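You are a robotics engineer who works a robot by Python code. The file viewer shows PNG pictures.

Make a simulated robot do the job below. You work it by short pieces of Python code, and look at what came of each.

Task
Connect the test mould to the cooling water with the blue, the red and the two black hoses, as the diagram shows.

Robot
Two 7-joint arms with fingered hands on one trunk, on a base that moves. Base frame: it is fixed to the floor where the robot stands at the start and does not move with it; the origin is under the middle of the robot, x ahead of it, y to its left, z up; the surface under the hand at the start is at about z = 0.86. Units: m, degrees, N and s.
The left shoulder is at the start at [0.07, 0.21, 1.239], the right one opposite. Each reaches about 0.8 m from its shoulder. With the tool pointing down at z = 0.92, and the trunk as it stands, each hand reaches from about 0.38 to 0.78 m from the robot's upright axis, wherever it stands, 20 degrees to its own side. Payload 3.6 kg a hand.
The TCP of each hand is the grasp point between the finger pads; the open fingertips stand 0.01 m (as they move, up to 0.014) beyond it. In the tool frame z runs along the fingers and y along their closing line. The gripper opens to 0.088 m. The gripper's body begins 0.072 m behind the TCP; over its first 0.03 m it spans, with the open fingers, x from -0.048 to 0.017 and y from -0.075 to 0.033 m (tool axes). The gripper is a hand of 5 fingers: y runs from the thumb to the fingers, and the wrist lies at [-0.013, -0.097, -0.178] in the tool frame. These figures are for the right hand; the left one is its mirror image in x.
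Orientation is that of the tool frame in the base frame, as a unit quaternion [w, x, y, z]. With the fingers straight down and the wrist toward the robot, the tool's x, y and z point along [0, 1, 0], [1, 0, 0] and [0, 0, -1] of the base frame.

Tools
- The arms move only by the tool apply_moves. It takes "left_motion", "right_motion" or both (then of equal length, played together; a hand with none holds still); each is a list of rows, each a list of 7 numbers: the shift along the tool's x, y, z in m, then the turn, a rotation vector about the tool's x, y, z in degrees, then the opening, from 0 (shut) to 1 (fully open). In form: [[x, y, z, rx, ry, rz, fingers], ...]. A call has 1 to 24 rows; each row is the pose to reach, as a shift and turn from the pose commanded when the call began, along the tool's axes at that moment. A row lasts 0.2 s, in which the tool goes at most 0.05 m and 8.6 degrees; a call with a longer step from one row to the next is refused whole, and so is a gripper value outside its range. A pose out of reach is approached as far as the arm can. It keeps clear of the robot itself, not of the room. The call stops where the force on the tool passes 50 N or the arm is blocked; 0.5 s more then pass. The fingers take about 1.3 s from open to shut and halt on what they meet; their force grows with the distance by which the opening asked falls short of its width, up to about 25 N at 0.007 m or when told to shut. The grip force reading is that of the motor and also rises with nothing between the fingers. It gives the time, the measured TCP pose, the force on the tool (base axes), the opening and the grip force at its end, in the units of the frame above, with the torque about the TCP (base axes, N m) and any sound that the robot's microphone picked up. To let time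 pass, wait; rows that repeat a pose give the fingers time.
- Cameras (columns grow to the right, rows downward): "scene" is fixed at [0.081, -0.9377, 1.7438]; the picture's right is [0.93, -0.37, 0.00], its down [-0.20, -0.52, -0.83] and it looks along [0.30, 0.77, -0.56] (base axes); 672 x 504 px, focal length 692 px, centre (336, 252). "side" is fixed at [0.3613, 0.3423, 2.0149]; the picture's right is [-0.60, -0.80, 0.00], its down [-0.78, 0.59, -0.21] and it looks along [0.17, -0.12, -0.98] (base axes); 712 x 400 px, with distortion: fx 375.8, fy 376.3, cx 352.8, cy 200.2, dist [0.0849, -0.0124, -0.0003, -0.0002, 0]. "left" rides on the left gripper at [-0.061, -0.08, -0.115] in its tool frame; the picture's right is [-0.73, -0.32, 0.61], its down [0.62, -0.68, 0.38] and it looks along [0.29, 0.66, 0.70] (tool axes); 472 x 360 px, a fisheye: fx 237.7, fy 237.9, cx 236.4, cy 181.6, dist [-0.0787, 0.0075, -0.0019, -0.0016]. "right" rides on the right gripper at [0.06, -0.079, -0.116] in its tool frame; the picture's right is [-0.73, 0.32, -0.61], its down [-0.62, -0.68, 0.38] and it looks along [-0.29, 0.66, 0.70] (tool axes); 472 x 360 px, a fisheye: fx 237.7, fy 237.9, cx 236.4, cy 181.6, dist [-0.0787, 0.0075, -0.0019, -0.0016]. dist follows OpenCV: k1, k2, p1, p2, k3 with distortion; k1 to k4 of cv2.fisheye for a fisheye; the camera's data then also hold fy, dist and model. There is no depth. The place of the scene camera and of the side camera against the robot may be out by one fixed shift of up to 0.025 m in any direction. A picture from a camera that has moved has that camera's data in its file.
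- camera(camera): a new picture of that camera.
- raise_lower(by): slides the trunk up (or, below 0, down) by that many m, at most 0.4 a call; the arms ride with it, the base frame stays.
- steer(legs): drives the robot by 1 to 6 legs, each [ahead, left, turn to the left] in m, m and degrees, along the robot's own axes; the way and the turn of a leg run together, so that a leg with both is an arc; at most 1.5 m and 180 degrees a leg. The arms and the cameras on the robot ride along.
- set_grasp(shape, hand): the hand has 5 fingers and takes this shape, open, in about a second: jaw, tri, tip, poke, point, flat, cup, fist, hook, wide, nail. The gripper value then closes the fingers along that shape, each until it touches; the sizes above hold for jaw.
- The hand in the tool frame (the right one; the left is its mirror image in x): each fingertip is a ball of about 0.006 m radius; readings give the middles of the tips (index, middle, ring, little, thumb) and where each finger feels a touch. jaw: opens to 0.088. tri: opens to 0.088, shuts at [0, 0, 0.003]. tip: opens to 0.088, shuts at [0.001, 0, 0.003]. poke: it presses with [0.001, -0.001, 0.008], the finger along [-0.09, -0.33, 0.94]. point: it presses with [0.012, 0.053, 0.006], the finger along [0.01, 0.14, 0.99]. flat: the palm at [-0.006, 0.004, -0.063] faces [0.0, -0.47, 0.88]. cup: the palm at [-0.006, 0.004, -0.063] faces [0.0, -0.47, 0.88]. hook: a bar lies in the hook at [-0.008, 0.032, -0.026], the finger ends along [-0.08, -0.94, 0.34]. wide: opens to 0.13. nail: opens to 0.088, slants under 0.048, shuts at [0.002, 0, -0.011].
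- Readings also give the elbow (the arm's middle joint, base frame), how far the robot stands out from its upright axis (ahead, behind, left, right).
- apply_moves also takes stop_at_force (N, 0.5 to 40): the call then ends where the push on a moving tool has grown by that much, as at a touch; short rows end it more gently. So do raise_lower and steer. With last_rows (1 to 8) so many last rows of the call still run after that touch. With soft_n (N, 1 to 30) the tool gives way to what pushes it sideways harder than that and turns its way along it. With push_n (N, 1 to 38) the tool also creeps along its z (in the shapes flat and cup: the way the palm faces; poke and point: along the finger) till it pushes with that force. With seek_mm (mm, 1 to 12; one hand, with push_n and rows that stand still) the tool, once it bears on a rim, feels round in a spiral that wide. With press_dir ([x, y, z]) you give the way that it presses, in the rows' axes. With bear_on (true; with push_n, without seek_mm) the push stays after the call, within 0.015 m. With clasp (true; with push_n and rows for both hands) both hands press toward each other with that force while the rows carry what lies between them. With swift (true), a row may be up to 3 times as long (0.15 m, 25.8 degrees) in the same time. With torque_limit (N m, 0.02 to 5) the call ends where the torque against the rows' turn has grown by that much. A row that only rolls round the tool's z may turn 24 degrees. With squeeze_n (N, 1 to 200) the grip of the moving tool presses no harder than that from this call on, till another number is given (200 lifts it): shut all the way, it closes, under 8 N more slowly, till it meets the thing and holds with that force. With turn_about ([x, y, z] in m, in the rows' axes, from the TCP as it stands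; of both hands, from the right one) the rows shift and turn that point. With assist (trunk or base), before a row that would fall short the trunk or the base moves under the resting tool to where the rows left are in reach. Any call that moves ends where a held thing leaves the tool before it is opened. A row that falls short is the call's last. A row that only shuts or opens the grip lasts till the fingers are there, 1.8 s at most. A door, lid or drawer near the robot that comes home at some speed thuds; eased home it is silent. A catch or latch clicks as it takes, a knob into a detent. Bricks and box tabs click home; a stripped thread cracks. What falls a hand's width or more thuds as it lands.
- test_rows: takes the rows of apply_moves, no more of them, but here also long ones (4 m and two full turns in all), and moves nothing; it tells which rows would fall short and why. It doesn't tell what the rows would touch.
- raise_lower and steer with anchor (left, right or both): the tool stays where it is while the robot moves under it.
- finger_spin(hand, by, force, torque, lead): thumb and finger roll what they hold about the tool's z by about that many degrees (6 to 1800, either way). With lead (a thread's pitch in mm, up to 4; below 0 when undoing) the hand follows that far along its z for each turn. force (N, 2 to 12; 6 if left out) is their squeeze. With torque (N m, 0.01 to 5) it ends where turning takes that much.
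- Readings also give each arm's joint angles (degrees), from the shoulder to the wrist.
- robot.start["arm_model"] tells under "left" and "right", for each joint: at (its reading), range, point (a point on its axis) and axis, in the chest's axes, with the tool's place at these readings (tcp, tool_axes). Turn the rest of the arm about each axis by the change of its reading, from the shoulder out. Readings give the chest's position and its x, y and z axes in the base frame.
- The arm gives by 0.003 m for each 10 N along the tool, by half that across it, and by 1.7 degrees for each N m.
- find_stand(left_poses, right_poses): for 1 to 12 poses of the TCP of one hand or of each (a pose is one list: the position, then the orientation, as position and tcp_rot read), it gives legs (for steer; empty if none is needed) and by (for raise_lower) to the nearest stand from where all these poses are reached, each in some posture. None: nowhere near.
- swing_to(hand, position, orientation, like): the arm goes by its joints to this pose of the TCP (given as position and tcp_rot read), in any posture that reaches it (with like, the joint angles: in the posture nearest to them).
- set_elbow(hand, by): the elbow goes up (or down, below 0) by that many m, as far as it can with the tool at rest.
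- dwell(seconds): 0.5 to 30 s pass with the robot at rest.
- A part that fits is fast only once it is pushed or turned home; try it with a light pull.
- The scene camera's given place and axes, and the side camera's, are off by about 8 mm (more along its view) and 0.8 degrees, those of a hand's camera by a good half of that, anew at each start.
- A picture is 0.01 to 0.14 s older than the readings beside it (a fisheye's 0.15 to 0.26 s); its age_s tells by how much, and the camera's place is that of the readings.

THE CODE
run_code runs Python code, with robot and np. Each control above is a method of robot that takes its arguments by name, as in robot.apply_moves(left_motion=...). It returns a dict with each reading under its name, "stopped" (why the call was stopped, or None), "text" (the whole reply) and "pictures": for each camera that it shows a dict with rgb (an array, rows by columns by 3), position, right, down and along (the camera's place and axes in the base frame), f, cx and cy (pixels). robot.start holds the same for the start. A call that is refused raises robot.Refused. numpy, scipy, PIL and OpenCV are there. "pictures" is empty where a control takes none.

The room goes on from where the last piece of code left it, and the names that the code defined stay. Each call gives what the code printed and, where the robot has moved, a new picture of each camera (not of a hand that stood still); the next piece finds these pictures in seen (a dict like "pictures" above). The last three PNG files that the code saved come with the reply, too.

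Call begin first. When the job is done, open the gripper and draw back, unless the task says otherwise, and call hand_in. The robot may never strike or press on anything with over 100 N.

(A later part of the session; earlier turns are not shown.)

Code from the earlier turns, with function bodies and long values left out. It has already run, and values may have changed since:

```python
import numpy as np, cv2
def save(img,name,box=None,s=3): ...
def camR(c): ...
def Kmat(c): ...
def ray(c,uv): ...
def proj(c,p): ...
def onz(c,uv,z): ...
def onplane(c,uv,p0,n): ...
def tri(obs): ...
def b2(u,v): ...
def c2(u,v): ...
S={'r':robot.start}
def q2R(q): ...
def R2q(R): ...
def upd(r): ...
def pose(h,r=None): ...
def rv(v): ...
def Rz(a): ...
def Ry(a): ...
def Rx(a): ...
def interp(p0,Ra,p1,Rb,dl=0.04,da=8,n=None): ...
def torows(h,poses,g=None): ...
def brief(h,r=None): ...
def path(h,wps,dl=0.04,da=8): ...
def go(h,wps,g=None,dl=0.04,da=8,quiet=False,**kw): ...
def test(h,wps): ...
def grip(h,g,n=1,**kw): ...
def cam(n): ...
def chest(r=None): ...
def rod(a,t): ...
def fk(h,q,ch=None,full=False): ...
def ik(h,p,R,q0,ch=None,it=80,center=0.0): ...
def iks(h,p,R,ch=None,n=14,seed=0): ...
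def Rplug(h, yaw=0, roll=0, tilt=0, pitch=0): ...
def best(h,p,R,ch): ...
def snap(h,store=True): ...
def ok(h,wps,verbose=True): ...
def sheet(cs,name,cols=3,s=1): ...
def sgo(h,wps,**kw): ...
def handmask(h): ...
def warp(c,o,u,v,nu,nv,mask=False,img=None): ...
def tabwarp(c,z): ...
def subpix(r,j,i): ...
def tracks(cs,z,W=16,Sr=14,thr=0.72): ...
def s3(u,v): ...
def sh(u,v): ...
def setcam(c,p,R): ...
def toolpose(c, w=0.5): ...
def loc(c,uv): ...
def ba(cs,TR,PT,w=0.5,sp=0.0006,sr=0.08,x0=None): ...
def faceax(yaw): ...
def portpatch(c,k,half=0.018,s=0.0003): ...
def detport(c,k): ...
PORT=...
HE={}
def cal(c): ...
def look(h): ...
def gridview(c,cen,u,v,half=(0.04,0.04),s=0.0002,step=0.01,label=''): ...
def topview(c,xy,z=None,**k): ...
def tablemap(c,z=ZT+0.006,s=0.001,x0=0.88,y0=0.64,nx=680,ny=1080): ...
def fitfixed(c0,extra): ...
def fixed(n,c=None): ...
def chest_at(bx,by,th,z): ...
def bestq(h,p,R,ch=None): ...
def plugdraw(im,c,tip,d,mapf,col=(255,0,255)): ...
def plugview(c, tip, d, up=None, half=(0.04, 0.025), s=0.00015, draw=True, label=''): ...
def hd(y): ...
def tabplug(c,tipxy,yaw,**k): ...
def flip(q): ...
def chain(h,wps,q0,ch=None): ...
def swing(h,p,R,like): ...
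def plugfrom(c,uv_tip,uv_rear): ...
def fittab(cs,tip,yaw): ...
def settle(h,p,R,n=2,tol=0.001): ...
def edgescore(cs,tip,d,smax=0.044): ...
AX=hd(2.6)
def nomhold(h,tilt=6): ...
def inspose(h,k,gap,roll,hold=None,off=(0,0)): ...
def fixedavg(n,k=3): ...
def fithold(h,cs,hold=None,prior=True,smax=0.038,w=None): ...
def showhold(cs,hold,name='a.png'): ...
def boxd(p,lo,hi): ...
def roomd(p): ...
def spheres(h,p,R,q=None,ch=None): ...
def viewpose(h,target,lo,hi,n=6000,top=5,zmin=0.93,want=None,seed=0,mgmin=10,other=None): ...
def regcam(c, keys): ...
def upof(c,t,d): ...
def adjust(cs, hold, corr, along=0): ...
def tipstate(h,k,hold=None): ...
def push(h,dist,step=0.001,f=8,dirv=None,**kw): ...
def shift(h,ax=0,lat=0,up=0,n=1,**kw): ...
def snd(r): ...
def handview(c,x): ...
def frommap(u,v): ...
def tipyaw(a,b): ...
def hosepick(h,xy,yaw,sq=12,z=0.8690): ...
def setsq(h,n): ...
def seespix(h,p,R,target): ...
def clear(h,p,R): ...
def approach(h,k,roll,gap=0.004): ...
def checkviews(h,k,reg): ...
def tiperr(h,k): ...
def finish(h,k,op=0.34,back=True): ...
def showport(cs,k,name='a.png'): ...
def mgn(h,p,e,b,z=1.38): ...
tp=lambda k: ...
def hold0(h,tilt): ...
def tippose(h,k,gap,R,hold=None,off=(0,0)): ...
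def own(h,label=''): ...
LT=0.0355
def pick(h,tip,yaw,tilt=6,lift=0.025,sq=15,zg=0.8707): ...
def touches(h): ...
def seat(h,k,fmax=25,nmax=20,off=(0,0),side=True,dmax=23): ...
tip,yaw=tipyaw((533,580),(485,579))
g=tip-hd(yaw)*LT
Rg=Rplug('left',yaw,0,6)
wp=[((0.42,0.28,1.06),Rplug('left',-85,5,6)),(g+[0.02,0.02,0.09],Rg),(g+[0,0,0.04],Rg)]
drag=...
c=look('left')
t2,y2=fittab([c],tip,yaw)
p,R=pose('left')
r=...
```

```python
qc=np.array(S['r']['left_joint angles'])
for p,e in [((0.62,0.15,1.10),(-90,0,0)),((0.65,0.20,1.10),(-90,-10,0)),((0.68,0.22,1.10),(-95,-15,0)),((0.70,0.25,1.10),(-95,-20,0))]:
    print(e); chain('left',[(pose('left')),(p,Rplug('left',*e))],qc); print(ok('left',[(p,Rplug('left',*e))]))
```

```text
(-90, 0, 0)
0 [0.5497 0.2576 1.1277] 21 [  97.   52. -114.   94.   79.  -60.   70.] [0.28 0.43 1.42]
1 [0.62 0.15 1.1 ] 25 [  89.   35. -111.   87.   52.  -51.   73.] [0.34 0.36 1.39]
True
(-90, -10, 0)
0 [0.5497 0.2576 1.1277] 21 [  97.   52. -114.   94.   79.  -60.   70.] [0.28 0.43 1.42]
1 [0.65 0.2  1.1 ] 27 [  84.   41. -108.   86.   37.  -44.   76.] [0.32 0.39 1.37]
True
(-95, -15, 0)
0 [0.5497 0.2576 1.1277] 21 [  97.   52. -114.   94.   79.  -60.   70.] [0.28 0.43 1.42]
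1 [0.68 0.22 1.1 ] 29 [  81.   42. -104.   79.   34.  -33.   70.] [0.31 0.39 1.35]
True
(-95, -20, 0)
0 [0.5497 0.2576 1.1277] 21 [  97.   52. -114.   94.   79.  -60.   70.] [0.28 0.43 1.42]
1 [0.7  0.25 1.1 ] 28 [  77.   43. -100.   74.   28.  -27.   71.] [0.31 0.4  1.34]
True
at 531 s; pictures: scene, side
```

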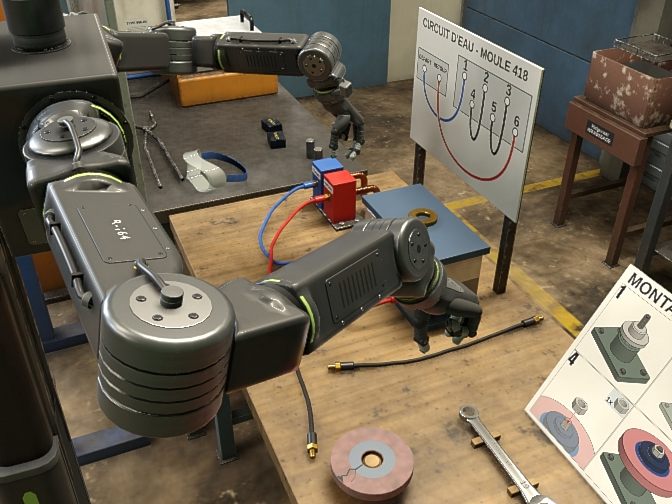

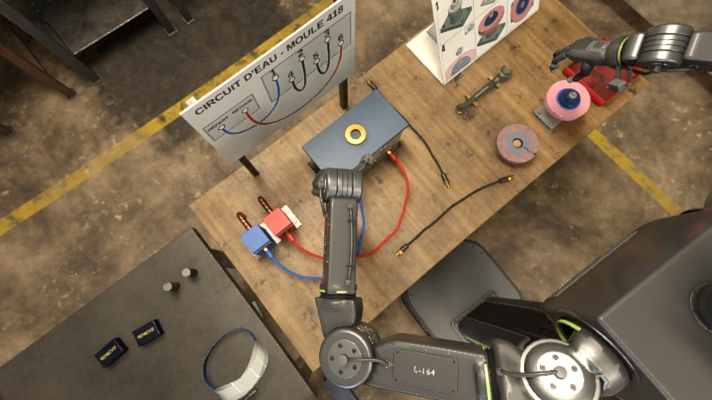

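```python
sgo('left',[((0.65,0.22,1.11),Rplug('left',-95,-15,0))],quiet=True)
for i in range(4):
    print(S['r']['left_elbow'],S['r']['stands out'],S['r']['left_joint angles'])
    if S['r']['stands out'][2]<0.41: break
    r=upd(robot.set_elbow(hand='left',by=-0.07))
print(S['r']['left_elbow'],S['r']['stands out'],S['r']['left_joint angles'])
if S['r']['stands out'][2]<0.42:
    r=upd(robot.steer(legs=[[0.02,0.17,0]])); print(r['text'])
```

```text
left t 533.8 p [0.6544 0.2204 1.1114] F [-0.1, 0.7, 0.4] T [0.01, 0.0, 0.02] w 0.0316 gf 0.0 J [59.7, 46.4, -71.7, 89.4, 30.7, -46.4, 52.9] stop: None
   err 0.0046 0.18
[0.2732, 0.4128, 1.2945] [0.699, 0.267, 0.486, 0.582] [59.7, 46.4, -71.7, 89.4, 30.7, -46.4, 52.9]
[0.2546, 0.3798, 1.2232] [0.699, 0.267, 0.458, 0.582] [41.3, 37.2, -41.7, 89.2, 26.6, -54.6, 33.1]
[0.2421, 0.2873, 1.1545] [0.699, 0.267, 0.347, 0.583] [29.5, 15.3, -10.1, 89.1, 15.7, -63.8, 5.6]
[0.2421, 0.2873, 1.1545] [0.699, 0.267, 0.347, 0.583] [29.5, 15.3, -10.1, 89.1, 15.7, -63.8, 5.6]
t: 538.5
left_position: [0.673, 0.3898, 1.1122]
left_tcp_rot: [0.097, 0.731, 0.669, 0.087]
left_force: [-0.5, -0.8, -0.3]
left_ft_torque: [0.01, -0.01, 0.02]
left_grip_width: 0.0316
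left_grip_force: 0.0
left_shape: tri
left_fingertips: [[-0.0086, 0.0212, 0.0027], [0.0081, 0.0217, 0.0027], [0.0212, -0.0063, -0.0459], [0.0302, -0.0077, -0.052], [0.0006, -0.0232, 0.0033]]
left_joint angles: [29.5, 15.4, -10.2, 89.2, 15.7, -63.8, 5.6]
left_elbow: [0.2615, 0.4547, 1.1571]
right_position: [0.4721, -0.1734, 1.1588]
right_tcp_rot: [0.0, 0.643, 0.766, 0.002]
right_force: [0.1, -0.4, -0.1]
right_ft_torque: [0.02, -0.01, -0.05]
right_grip_width: 0.0321
right_grip_force: 0.2
right_shape: tri
right_fingertips: [[0.0066, 0.0215, 0.0029], [-0.0079, 0.0222, 0.0039], [-0.021, -0.0058, -0.0459], [-0.0305, -0.0075, -0.0528], [0.0009, -0.0218, 0.002]]
right_joint angles: [94.3, 88.3, -107.4, 123.7, -118.6, 46.7, -143.6]
right_elbow: [0.1256, -0.3471, 1.3993]
trunk travel left (down, up): [-0.939, 0.001]
robot x, y, heading: [0.0202, 0.17, -0.1]
stands out: [0.699, 0.267, 0.347, 0.583]
chest position: [0.0234, 0.1678, 1.4031]
chest axes: [[1.0, -0.0002, -0.0023], [0.0002, 1.0, 0.0015], [0.0023, -0.0015, 1.0]]
at 539 s; pictures: scene, right, left, side
```

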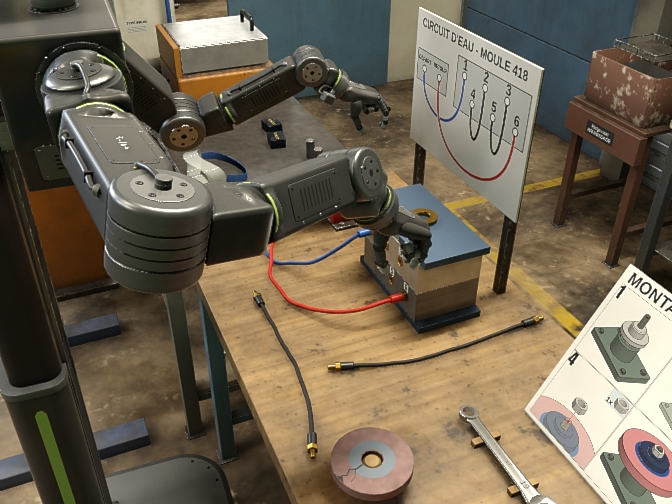

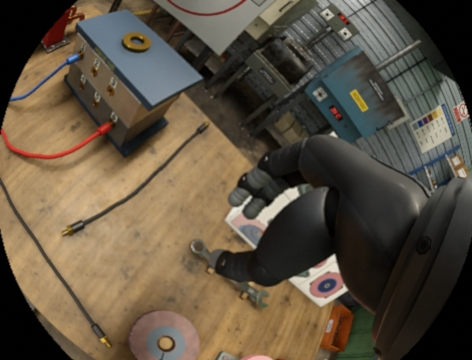

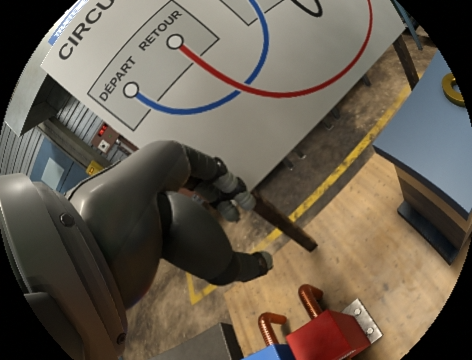

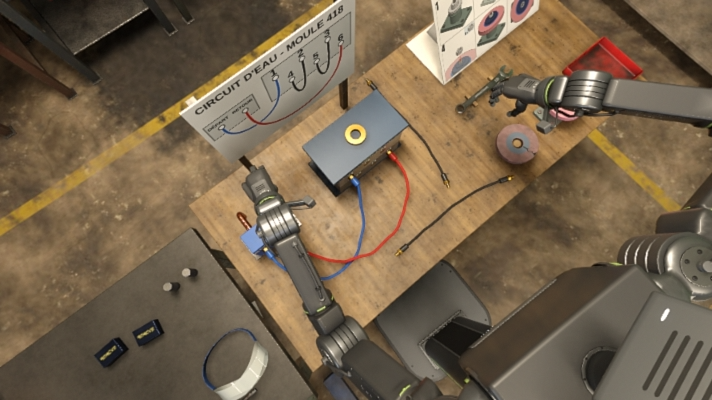

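```python
sgo('right',[((0.46,-0.08,1.13),Rplug('right',85,10,0))],quiet=True)
p,R=pose('right'); swing('right',p,R,flip(S['r']['right_joint angles']))
VS=[]
for p,e in [((0.49,0.08,0.985),(70,15,0)),((0.48,0.13,0.98),(40,32,5)),((0.47,0.03,0.98),(95,5,0))]:
    sgo('right',[(p,Rplug('right',*e))],quiet=True); VS.append(look('right'))
def portcheck(VS,keys):
    out={}
    for k in keys:
        obs=[]
        for c in VS:
            if portpatch(c,k)[1][22:-22,22:-22].min()==0: continue
            uv,s_,p=detport(c,k)
            if s_>0.65: obs.append((c,uv))
        if len(obs)>=2:
            p,e=tri(obs); out[k]=p-PORT[k]; print(k,len(obs),(p-PORT[k])*1e3,e*1e3)
    return out
portcheck(VS,'2345'); sheet(VS,'a.png',3,1)
```

```text
right t 544.3 p [ 0.4623 -0.0784  1.1316] F [0.6, 0.7, 0.0] T [0.0, -0.02, 0.0] w 0.0321 gf 0.2 J [86.6, 68.8, -102.0, 127.7, 53.1, -69.2, 72.7] stop: None
2 3 [ 0.5822  0.0122 -0.2909] [0.4724 0.309  0.1982]
3 3 [ 0.7002 -0.1684 -0.4493] [0.6421 0.4622 0.211 ]
4 3 [ 0.2923 -0.0341  0.0602] [0.3437 0.2177 0.1464]
5 3 [ 0.9692 -0.0937 -0.916 ] [0.3733 0.3245 0.089 ]
at 552 s; pictures: scene, right, side, a.png
```

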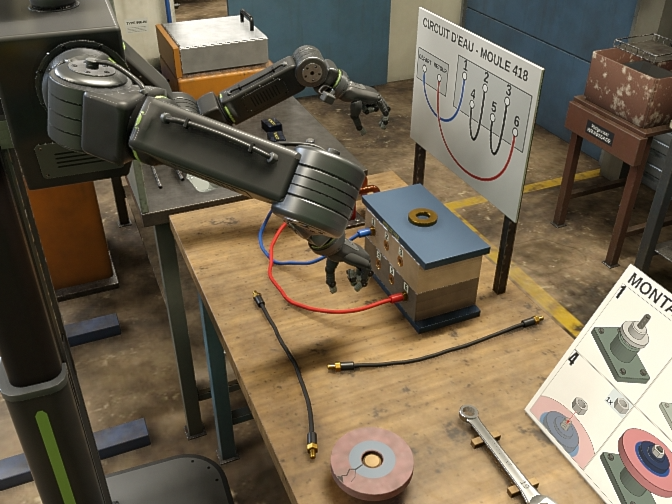

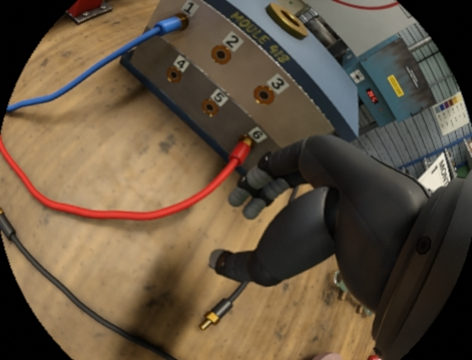

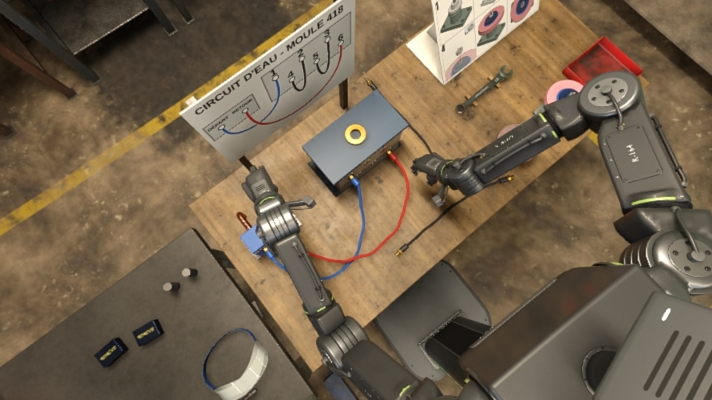

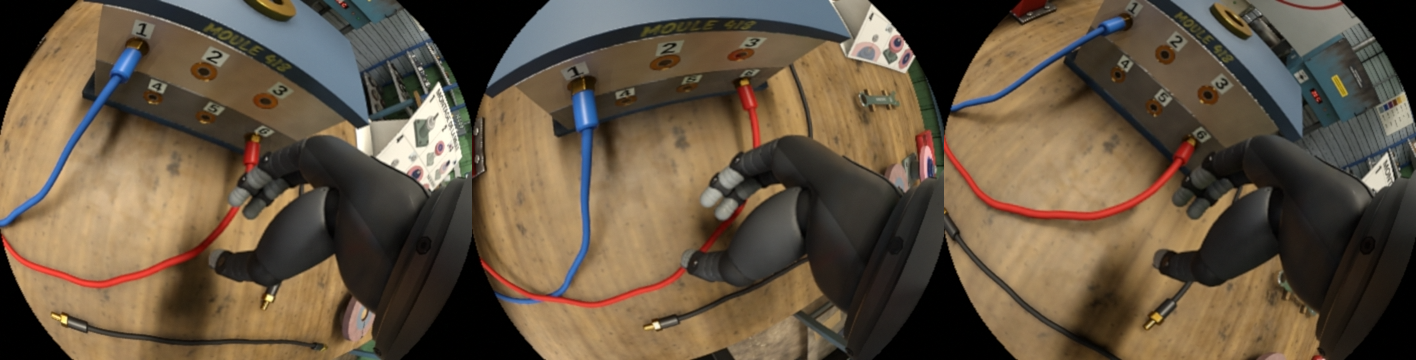

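```python
tip,yaw=tipyaw((428,541),(475,537)); tip,yaw=fittab([VS[0]],tip,yaw)
g=tip-hd(yaw)*LT; g[2]=0.8707; Rg=Rplug('right',yaw,0,6)
HOLD=hold0('right',6)
wp=[(g+[0.04,-0.04,0.09],Rplug('right',100,8,6)),(g+[0,0,0.035],Rg)]
carry=[((0.39,0.15,0.925),Rplug('right',80,18,6)),((0.47,0.15,0.93),Rplug('right',35,38,6)),inspose('right','4',0.035,42)]
print(ok('right',wp+[(g,Rg),(g+[0,0,0.025],Rg)]+carry+[inspose('right','4',-0.02,42)]))
sgo('right',wp,g=0.34)
c=look('right'); t2,y2=fittab([c],tip,yaw); sheet([tabplug(c,tip,yaw),tabplug(c,t2,y2)],'a.png',2,1.3)
```

```text
plug [0.3416 0.2152 0.8688] 91.9 score 748
True
right t 553.9 p [0.3441 0.1823 0.9076] F [-0.2, -1.0, 1.0] T [0.02, -0.01, 0.01] w 0.0309 gf 0.0 J [53.4, 16.8, -121.3, 107.5, 2.4, -79.7, 122.1] stop: None
   err 0.0035 0.23
plug [0.3411 0.2148 0.8688] 91.3 score 608
at 554 s; pictures: scene, right, side, a.png
```

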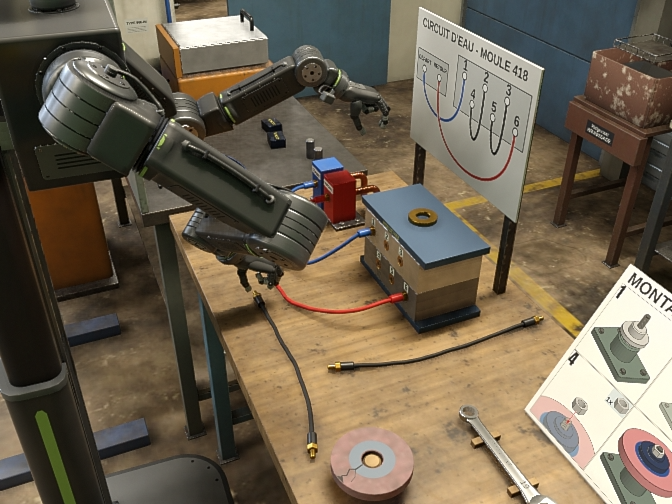

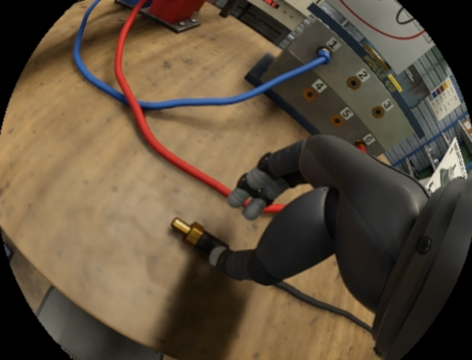

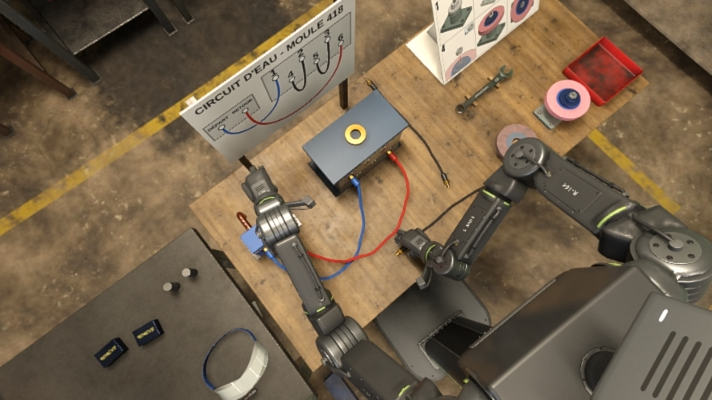

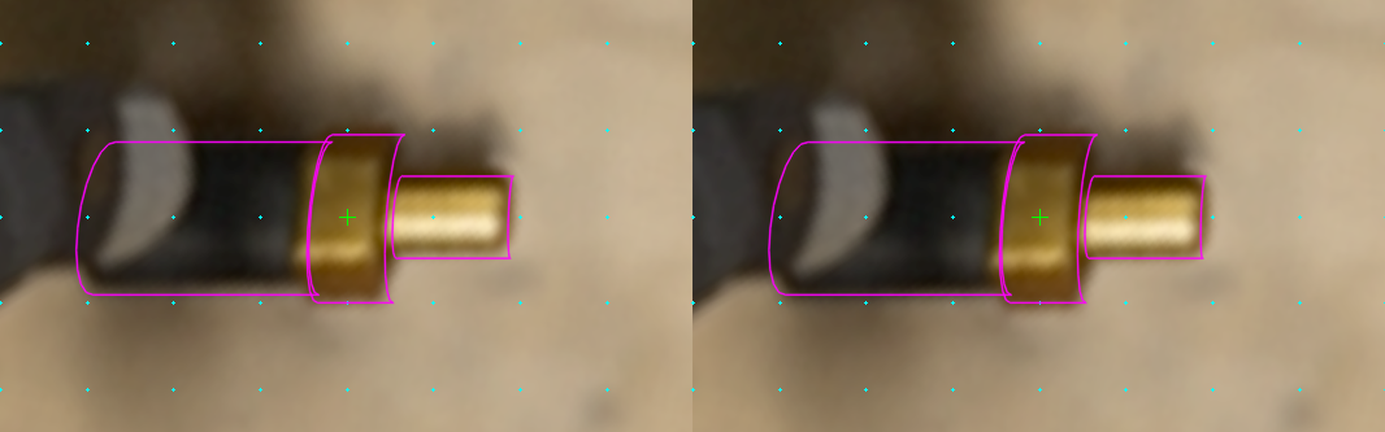

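```python
import inspect
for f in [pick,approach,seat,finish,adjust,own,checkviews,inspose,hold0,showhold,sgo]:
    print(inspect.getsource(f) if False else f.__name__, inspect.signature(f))
brief(S['r']) if True else None
c=look('right')
save(c['rgb'] if isinstance(c,dict) else c,'cur.png') if False else None
print(t2,y2)
```

```text
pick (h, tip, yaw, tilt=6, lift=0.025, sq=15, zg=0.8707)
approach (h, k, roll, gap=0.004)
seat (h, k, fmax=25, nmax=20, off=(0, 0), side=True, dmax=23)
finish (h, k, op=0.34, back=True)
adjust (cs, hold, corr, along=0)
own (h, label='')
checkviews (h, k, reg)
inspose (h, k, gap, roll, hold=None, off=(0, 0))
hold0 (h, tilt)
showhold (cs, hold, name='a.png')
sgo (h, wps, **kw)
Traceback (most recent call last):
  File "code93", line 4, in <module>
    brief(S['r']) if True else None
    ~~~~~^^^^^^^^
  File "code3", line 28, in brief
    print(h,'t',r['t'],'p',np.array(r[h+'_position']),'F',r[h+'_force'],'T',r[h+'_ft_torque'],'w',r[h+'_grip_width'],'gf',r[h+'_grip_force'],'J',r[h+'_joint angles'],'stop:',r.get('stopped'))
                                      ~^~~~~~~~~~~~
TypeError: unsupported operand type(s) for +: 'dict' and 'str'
at 554 s; pictures: none, as the robot has not moved
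```

```python
pick('right',t2-hd(y2)*0.001,y2)
co=own('right','picked')
showhold([co],HOLD)
```

```text
before closing [-0.0016 -0.0006 -0.0003] [[0.0071, 0.0199, 0.0028], [-0.0086, 0.0213, 0.0026], [-0.021, -0.0058, -0.0459], [-0.0305, -0.0075, -0.0528], [0.0, -0.0219, 0.0022]]
right t 559.4 p [0.3403 0.1776 0.8707] F [0.3, 0.4, 0.2] T [-0.01, 0.0, 0.03] w 0.0133 gf 14.8 J [49.8, 15.6, -122.7, 100.3, -0.5, -75.5, 124.2] stop: None
[[0.0064, 0.0086, 0.0038], [-0.0076, 0.0092, 0.0025], None, None, [-0.0001, -0.0071, 0.0035]]
[[0.0062, 0.0092, 0.0034], [-0.0081, 0.0078, 0.002], None, None, [0.0006, -0.0068, 0.0025]] 0.0128
561.3 0.0129 15.0 [ 5.9  9.3  4.5 -7.9  9.6  1.9  0.3 -8.1  3. ]
Traceback (most recent call last):
  File "code94", line 3, in <module>
    showhold([co],HOLD)
    ~~~~~~~~^^^^^^^^^^^
  File "code33", line 20, in showhold
    tp,tR=cs[0]['tp'],cs[0]['tR']; t,d=tp+tR@hold[0],tR@hold[1]
          ~~~~~^^^^^^
IndexError: only integers, slices (`:`), ellipsis (`...`), numpy.newaxis (`None`) and integer or boolean arrays are valid indices
at 561 s; pictures: scene, right, side
```

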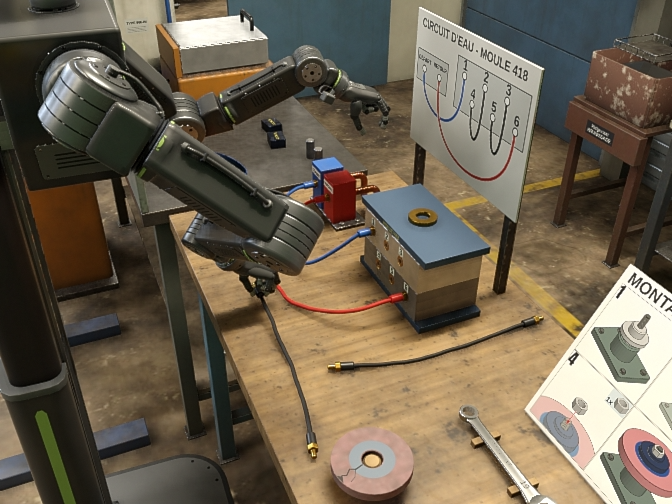

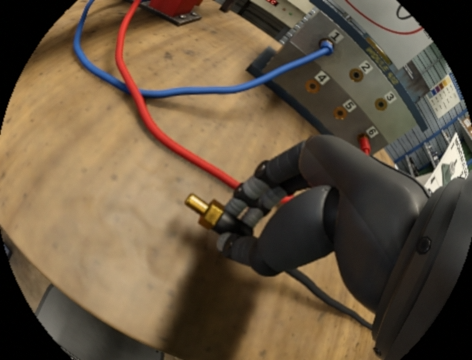

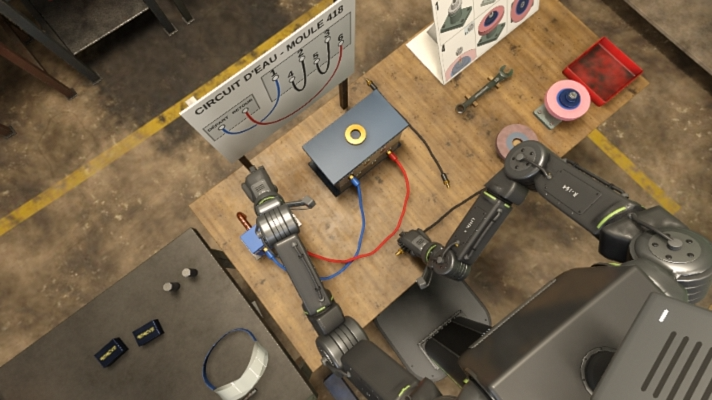

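```python
im0=co
sgo('right',carry[:2],dl=0.02,da=6)
im1=own('right','carried')
sheet([im0,im1],'a.png',2,1.5)
```

```text
right t 564.3 p [0.471  0.149  0.9295] F [0.0, -0.1, -0.1] T [-0.01, -0.01, -0.02] w 0.0129 gf 14.8 J [56.1, 23.3, -93.7, 84.4, 56.9, -66.7, 126.9] stop: None
   err 0.0015 0.11
564.9 0.0129 15.1 [ 5.9  8.2  5.2 -7.9  8.   1.7  0.8 -7.7  3. ]
at 565 s; pictures: scene, right, side, a.png
```

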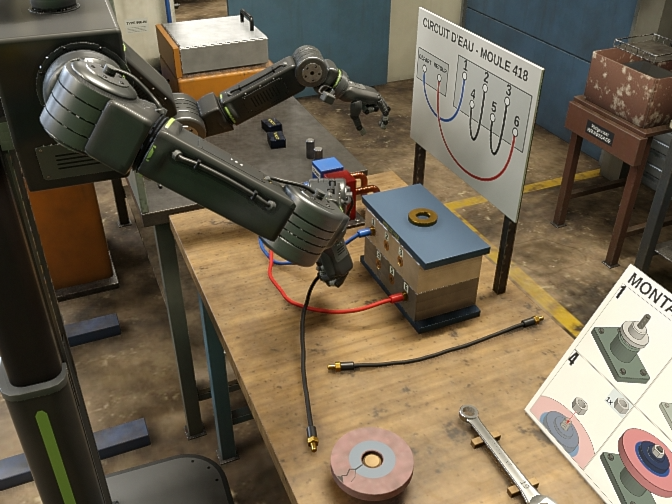

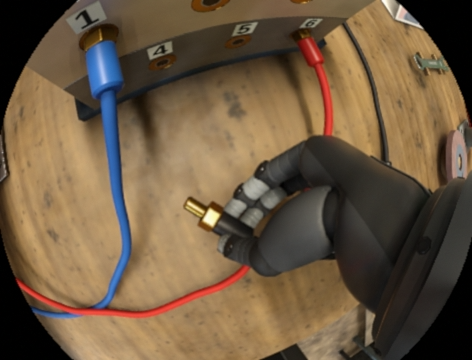

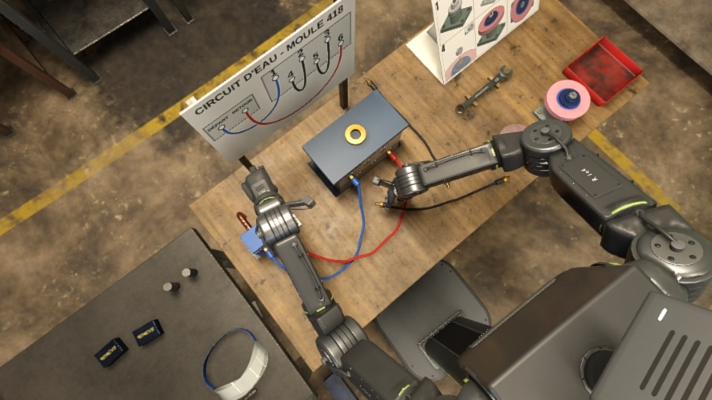

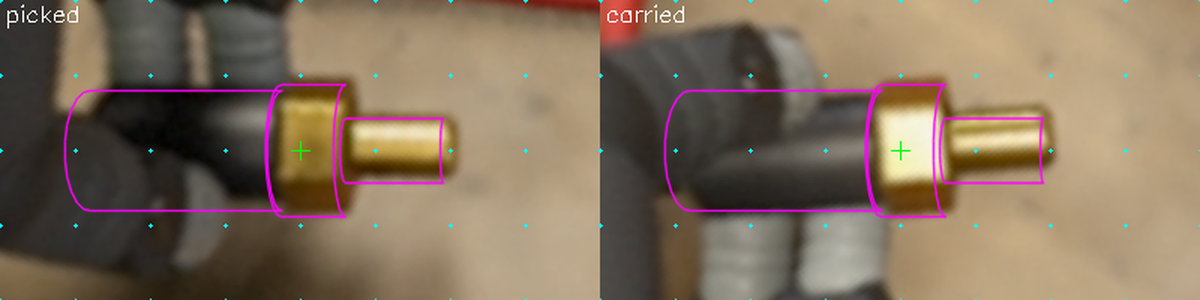

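```python
sgo('right',[inspose('right','4',0.035,42)],dl=0.015,da=5)
im2=own('right','at 4')
sheet([im1,im2],'a.png',2,1.5)
```

```text
right t 566.7 p [0.528  0.1576 0.913 ] F [-0.6, -0.2, 0.0] T [-0.03, -0.03, 0.0] w 0.013 gf 15.4 J [52.1, 17.8, -87.0, 71.2, 55.4, -63.7, 149.4] stop: None
   err 0.0010 0.20
567.3 0.013 15.0 [ 7.9  6.8  3.3 -8.3  8.4  2.1 -0.2 -7.9  2.4]
at 567 s; pictures: scene, right, side, a.png
```

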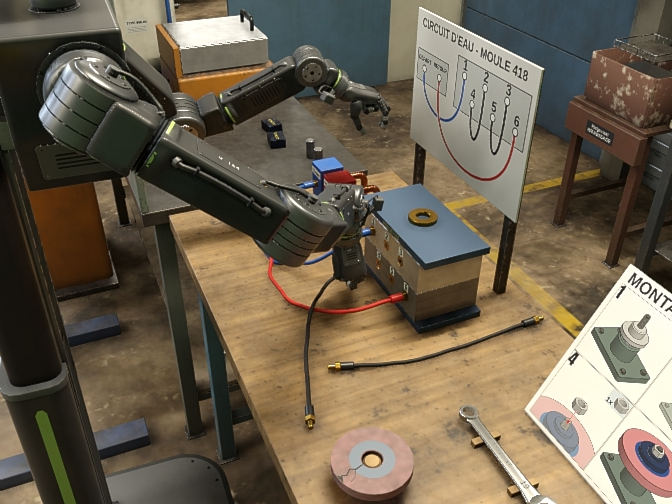

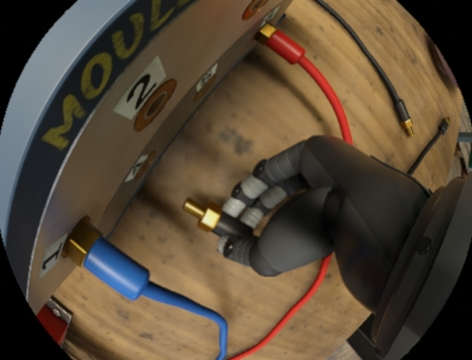

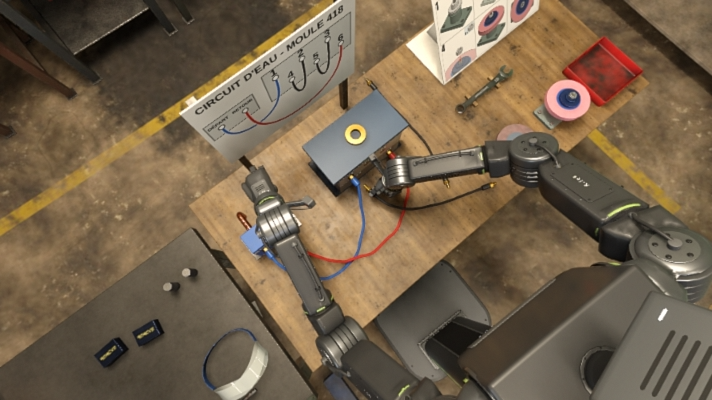

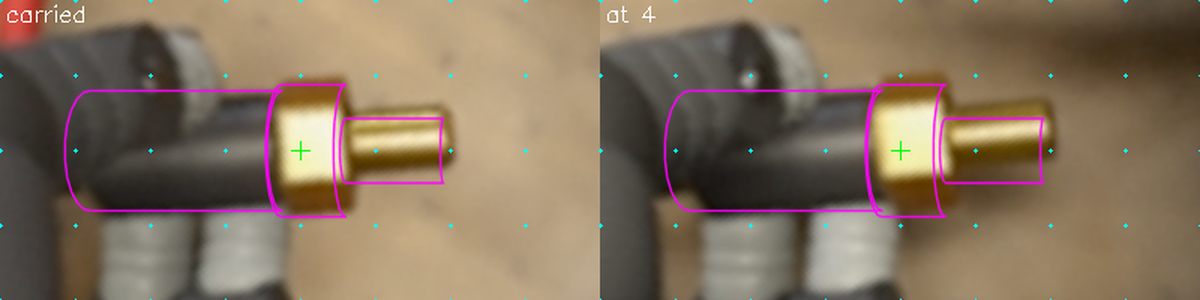

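```python
tgt=PORT['4']-AX*0.03
qL=S['r']['left_joint angles']
for p,e in [((0.50,0.32,0.925),(-55,55,22)),((0.51,0.33,0.93),(-60,50,22)),((0.50,0.33,0.93),(-62,42,22)),((0.52,0.32,0.925),(-50,60,22)),((0.50,0.34,0.94),(-70,45,15))]:
    p=np.array(p); R=Rplug('left',*e)
    print(p,e,seespix('left',p,R,tgt),seespix('left',p,R,PORT['4'])[:2],clear('left',p,R),'cam',(p+R@HE['left'][0]).round(3),'wrist',(p+R@np.array([0.013,-0.097,-0.178])).round(3))
    chain('left',[pose('left'),((0.54,0.36,1.05),Rplug('left',-80,20,10)),(p,R)],qL,chest())
```

```text
[0.5   0.32  0.925] (-55, 55, 22) (array([414., 168.]), np.True_, np.float64(0.244), array([ 0.03, -0.78, -0.63])) (array([418., 138.]), np.True_) (np.float64(0.017), np.float64(0.115)) cam [0.56  0.351 1.066] wrist [0.517 0.428 1.096]
0 [0.6739 0.3907 1.1114] 23 [ 36.  31. -31.  89.  23. -58.  24.] [0.27 0.52 1.2 ]
1 [0.54 0.36 1.05] 13 [ 61.  49. -79.  97.  59. -66.  66.] [0.29 0.59 1.3 ]
2 [0.5   0.32  0.925] 22 [ 57.  38. -94.  69. 100. -49.  71.] [0.31 0.55 1.26]
[0.51 0.33 0.93] (-60, 50, 22) (array([416., 165.]), np.True_, np.float64(0.25), array([ 0.02, -0.75, -0.66])) (array([417., 135.]), np.True_) (np.float64(0.008), np.float64(0.124)) cam [0.562 0.349 1.077] wrist [0.523 0.428 1.107]
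0 [0.6739 0.3907 1.1114] 23 [ 36.  31. -31.  89.  23. -58.  24.] [0.27 0.52 1.2 ]
1 [0.54 0.36 1.05] 13 [ 61.  49. -79.  97.  59. -66.  66.] [0.29 0.59 1.3 ]
2 [0.51 0.33 0.93] 23 [ 57.  39. -92.  69.  94. -50.  68.] [0.31 0.55 1.26]
[0.5  0.33 0.93] (-62, 42, 22) (array([418., 151.]), np.True_, np.float64(0.247), array([ 0.13, -0.71, -0.69])) (array([415., 121.]), np.True_) (np.float64(0.021), np.float64(0.126)) cam [0.534 0.337 1.083] wrist [0.494 0.416 1.114]
0 [0.6739 0.3907 1.1114] 23 [ 36.  31. -31.  89.  23. -58.  24.] [0.27 0.52 1.2 ]
1 [0.54 0.36 1.05] 13 [ 61.  49. -79.  97.  59. -66.  66.] [0.29 0.59 1.3 ]
2 [0.5  0.33 0.93] 23 [ 56.  43. -92.  80.  79. -46.  78.] [0.29 0.57 1.26]
[0.52  0.32  0.925] (-50, 60, 22) (array([405., 199.]), np.True_, np.float64(0.251), array([-0.08, -0.81, -0.59])) (array([413., 171.]), np.True_) (np.float64(-0.001), np.float64(0.113)) cam [0.587 0.364 1.06 ] wrist [0.538 0.438 1.089]
0 [0.6739 0.3907 1.1114] 23 [ 36.  31. -31.  89.  23. -58.  24.] [0.27 0.52 1.2 ]
1 [0.54 0.36 1.05] 13 [ 61.  49. -79.  97.  59. -66.  66.] [0.29 0.59 1.3 ]
2 [0.52  0.32  0.925] 22 [ 56.  35. -92.  59. 108. -52.  67.] [0.31 0.53 1.25]
[0.5  0.34 0.94] (-70, 45, 15) (array([414., 109.]), np.True_, np.float64(0.245), array([ 0.08, -0.69, -0.72])) (array([405.,  80.]), np.True_) (np.float64(0.011), np.float64(0.132)) cam [0.546 0.329 1.089] wrist [0.528 0.412 1.128]
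0 [0.6739 0.3907 1.1114] 23 [ 36.  31. -31.  89.  23. -58.  24.] [0.27 0.52 1.2 ]
1 [0.54 0.36 1.05] 13 [ 61.  49. -79.  97.  59. -66.  66.] [0.29 0.59 1.3 ]
2 [0.5  0.34 0.94] 22 [ 61.  39. -95.  73.  88. -55.  61.] [0.32 0.55 1.27]
at 567 s; pictures: none, as the robot has not moved
```

```python
def elb(h): 
    r=S['r']; k=[x for x in r if 'elbow' in x and h in x]; return [r[x] for x in k]
sgo('left',[((0.60,0.36,1.10),Rplug('left',-85,5,5))],dl=0.025,da=6); print(elb('left'))
sgo('left',[((0.52,0.33,1.04),Rplug('left',-70,30,14))],dl=0.025,da=6); print(elb('left'))
```

```text
left t 569.0 p [0.5999 0.3617 1.1008] F [-0.7, -0.4, -0.1] T [-0.04, -0.01, 0.01] w 0.0316 gf 0.1 J [40.0, 34.5, -39.3, 97.7, 32.4, -81.0, 43.9] stop: None
   err 0.0019 0.24
[[0.2754, 0.5378, 1.2177]]
left t 570.9 p [0.5189 0.3276 1.0389] F [-0.2, -0.3, -1.0] T [-0.02, -0.05, -0.01] w 0.0316 gf 0.0 J [45.6, 42.5, -59.1, 96.9, 56.8, -77.7, 73.2] stop: None
   err 0.0029 0.38
[[0.2742, 0.5686, 1.2434]]
at 571 s; pictures: scene, left, side
```

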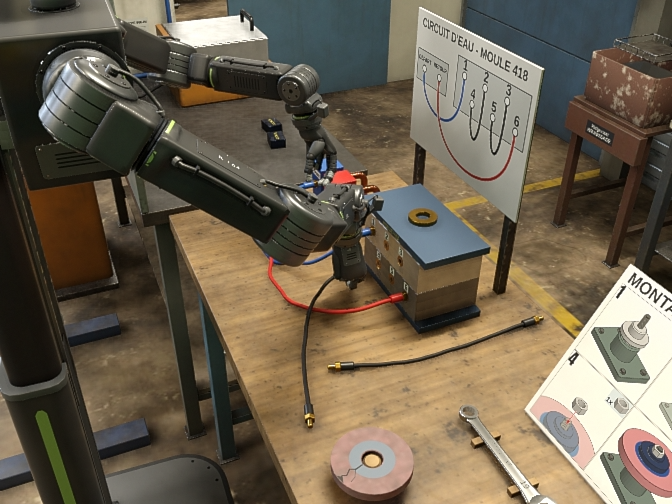

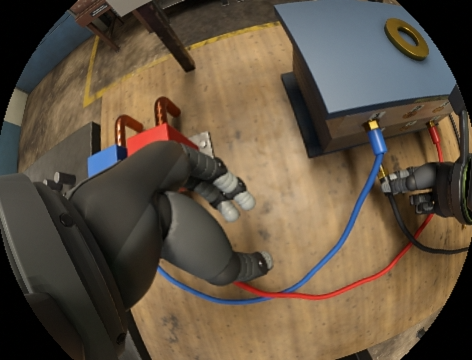

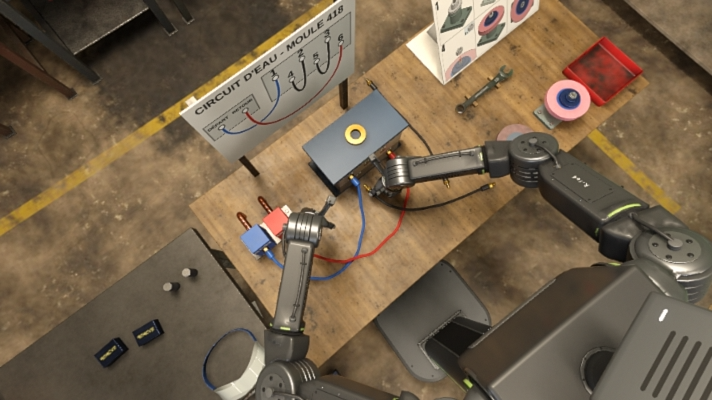

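```python
sgo('left',[((0.50,0.32,0.98),Rplug('left',-60,48,20))],dl=0.02,da=6,stop_at_force=4); print(elb('left'))
sgo('left',[((0.495,0.32,0.93),Rplug('left',-55,55,22))],dl=0.015,da=6,stop_at_force=4); print(elb('left'))
c,co=checkviews('right','4',['2','3','4','5'])
```

```text
left t 573.9 p [0.4998 0.3223 0.9807] F [0.2, 1.1, 0.1] T [0.0, 0.01, -0.01] w 0.0316 gf 0.0 J [43.8, 41.7, -64.3, 84.3, 72.8, -68.6, 77.0] stop: None
   err 0.0024 0.33
[[0.2712, 0.5643, 1.232]]
left t 576.5 p [0.4953 0.3181 0.9308] F [0.0, 0.4, -0.4] T [-0.01, 0.03, 0.04] w 0.0316 gf 0.0 J [38.8, 37.1, -62.2, 72.4, 78.2, -63.8, 73.0] stop: None
   err 0.0021 0.29
[[0.2624, 0.5454, 1.2086]]
 reg 2 0.39 [-0.2114  6.0545 -0.4829]
 reg 3 0.0 [-0.4502 12.8921 12.9   ]
 reg 4 0.58 [-0.1123  3.2164  2.6376]
 reg 5 0.35 [-0.4779 13.6848 -9.8814]
tip-port: depth -34.5 lat 0.8 up 0.3 [[0.006, 0.0068, 0.0033], [-0.0087, 0.0081, 0.0022], None, None, [0.0005, -0.0081, 0.002]]
at 578 s; pictures: scene, left, side, a.png
```

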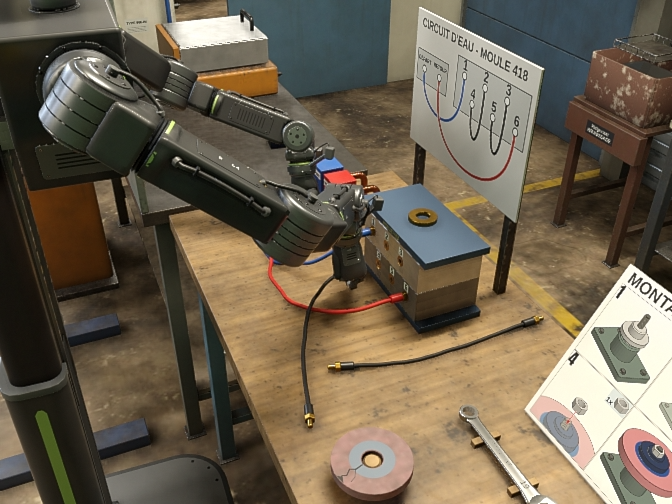

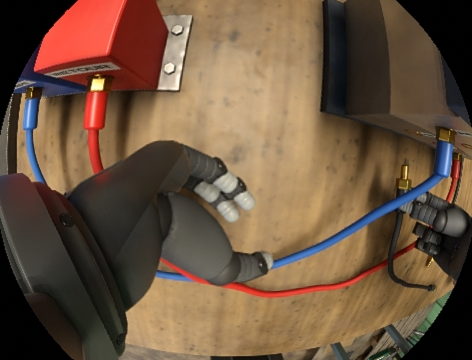

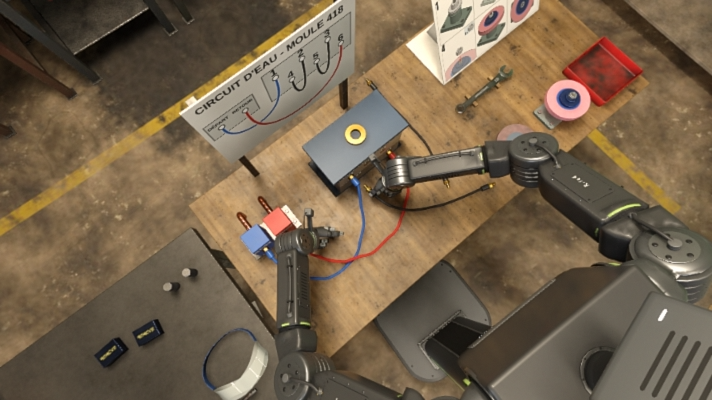

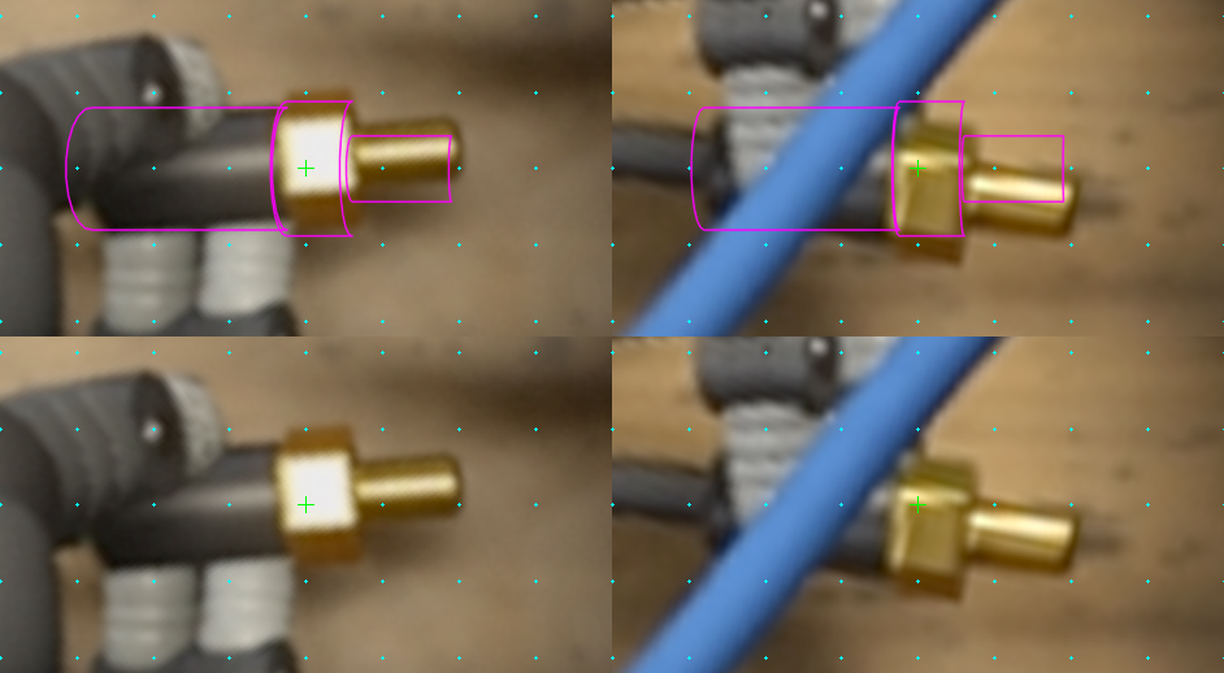

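```python
co0=look('left'); c=look('right')
ims=[plugview(x,PORT[k]+AX*0.0145,AX,upof(x,PORT[k],AX),label=k,draw=dr) for dr in (True,False) for x,k in ((c,'4'),(co0,'4'),(co0,'1'))]
sheet(ims,'b.png',3,1.0)
showhold([c,co0],HOLD)
```

```text
at 579 s; pictures: scene, side, b.png, a.png
```

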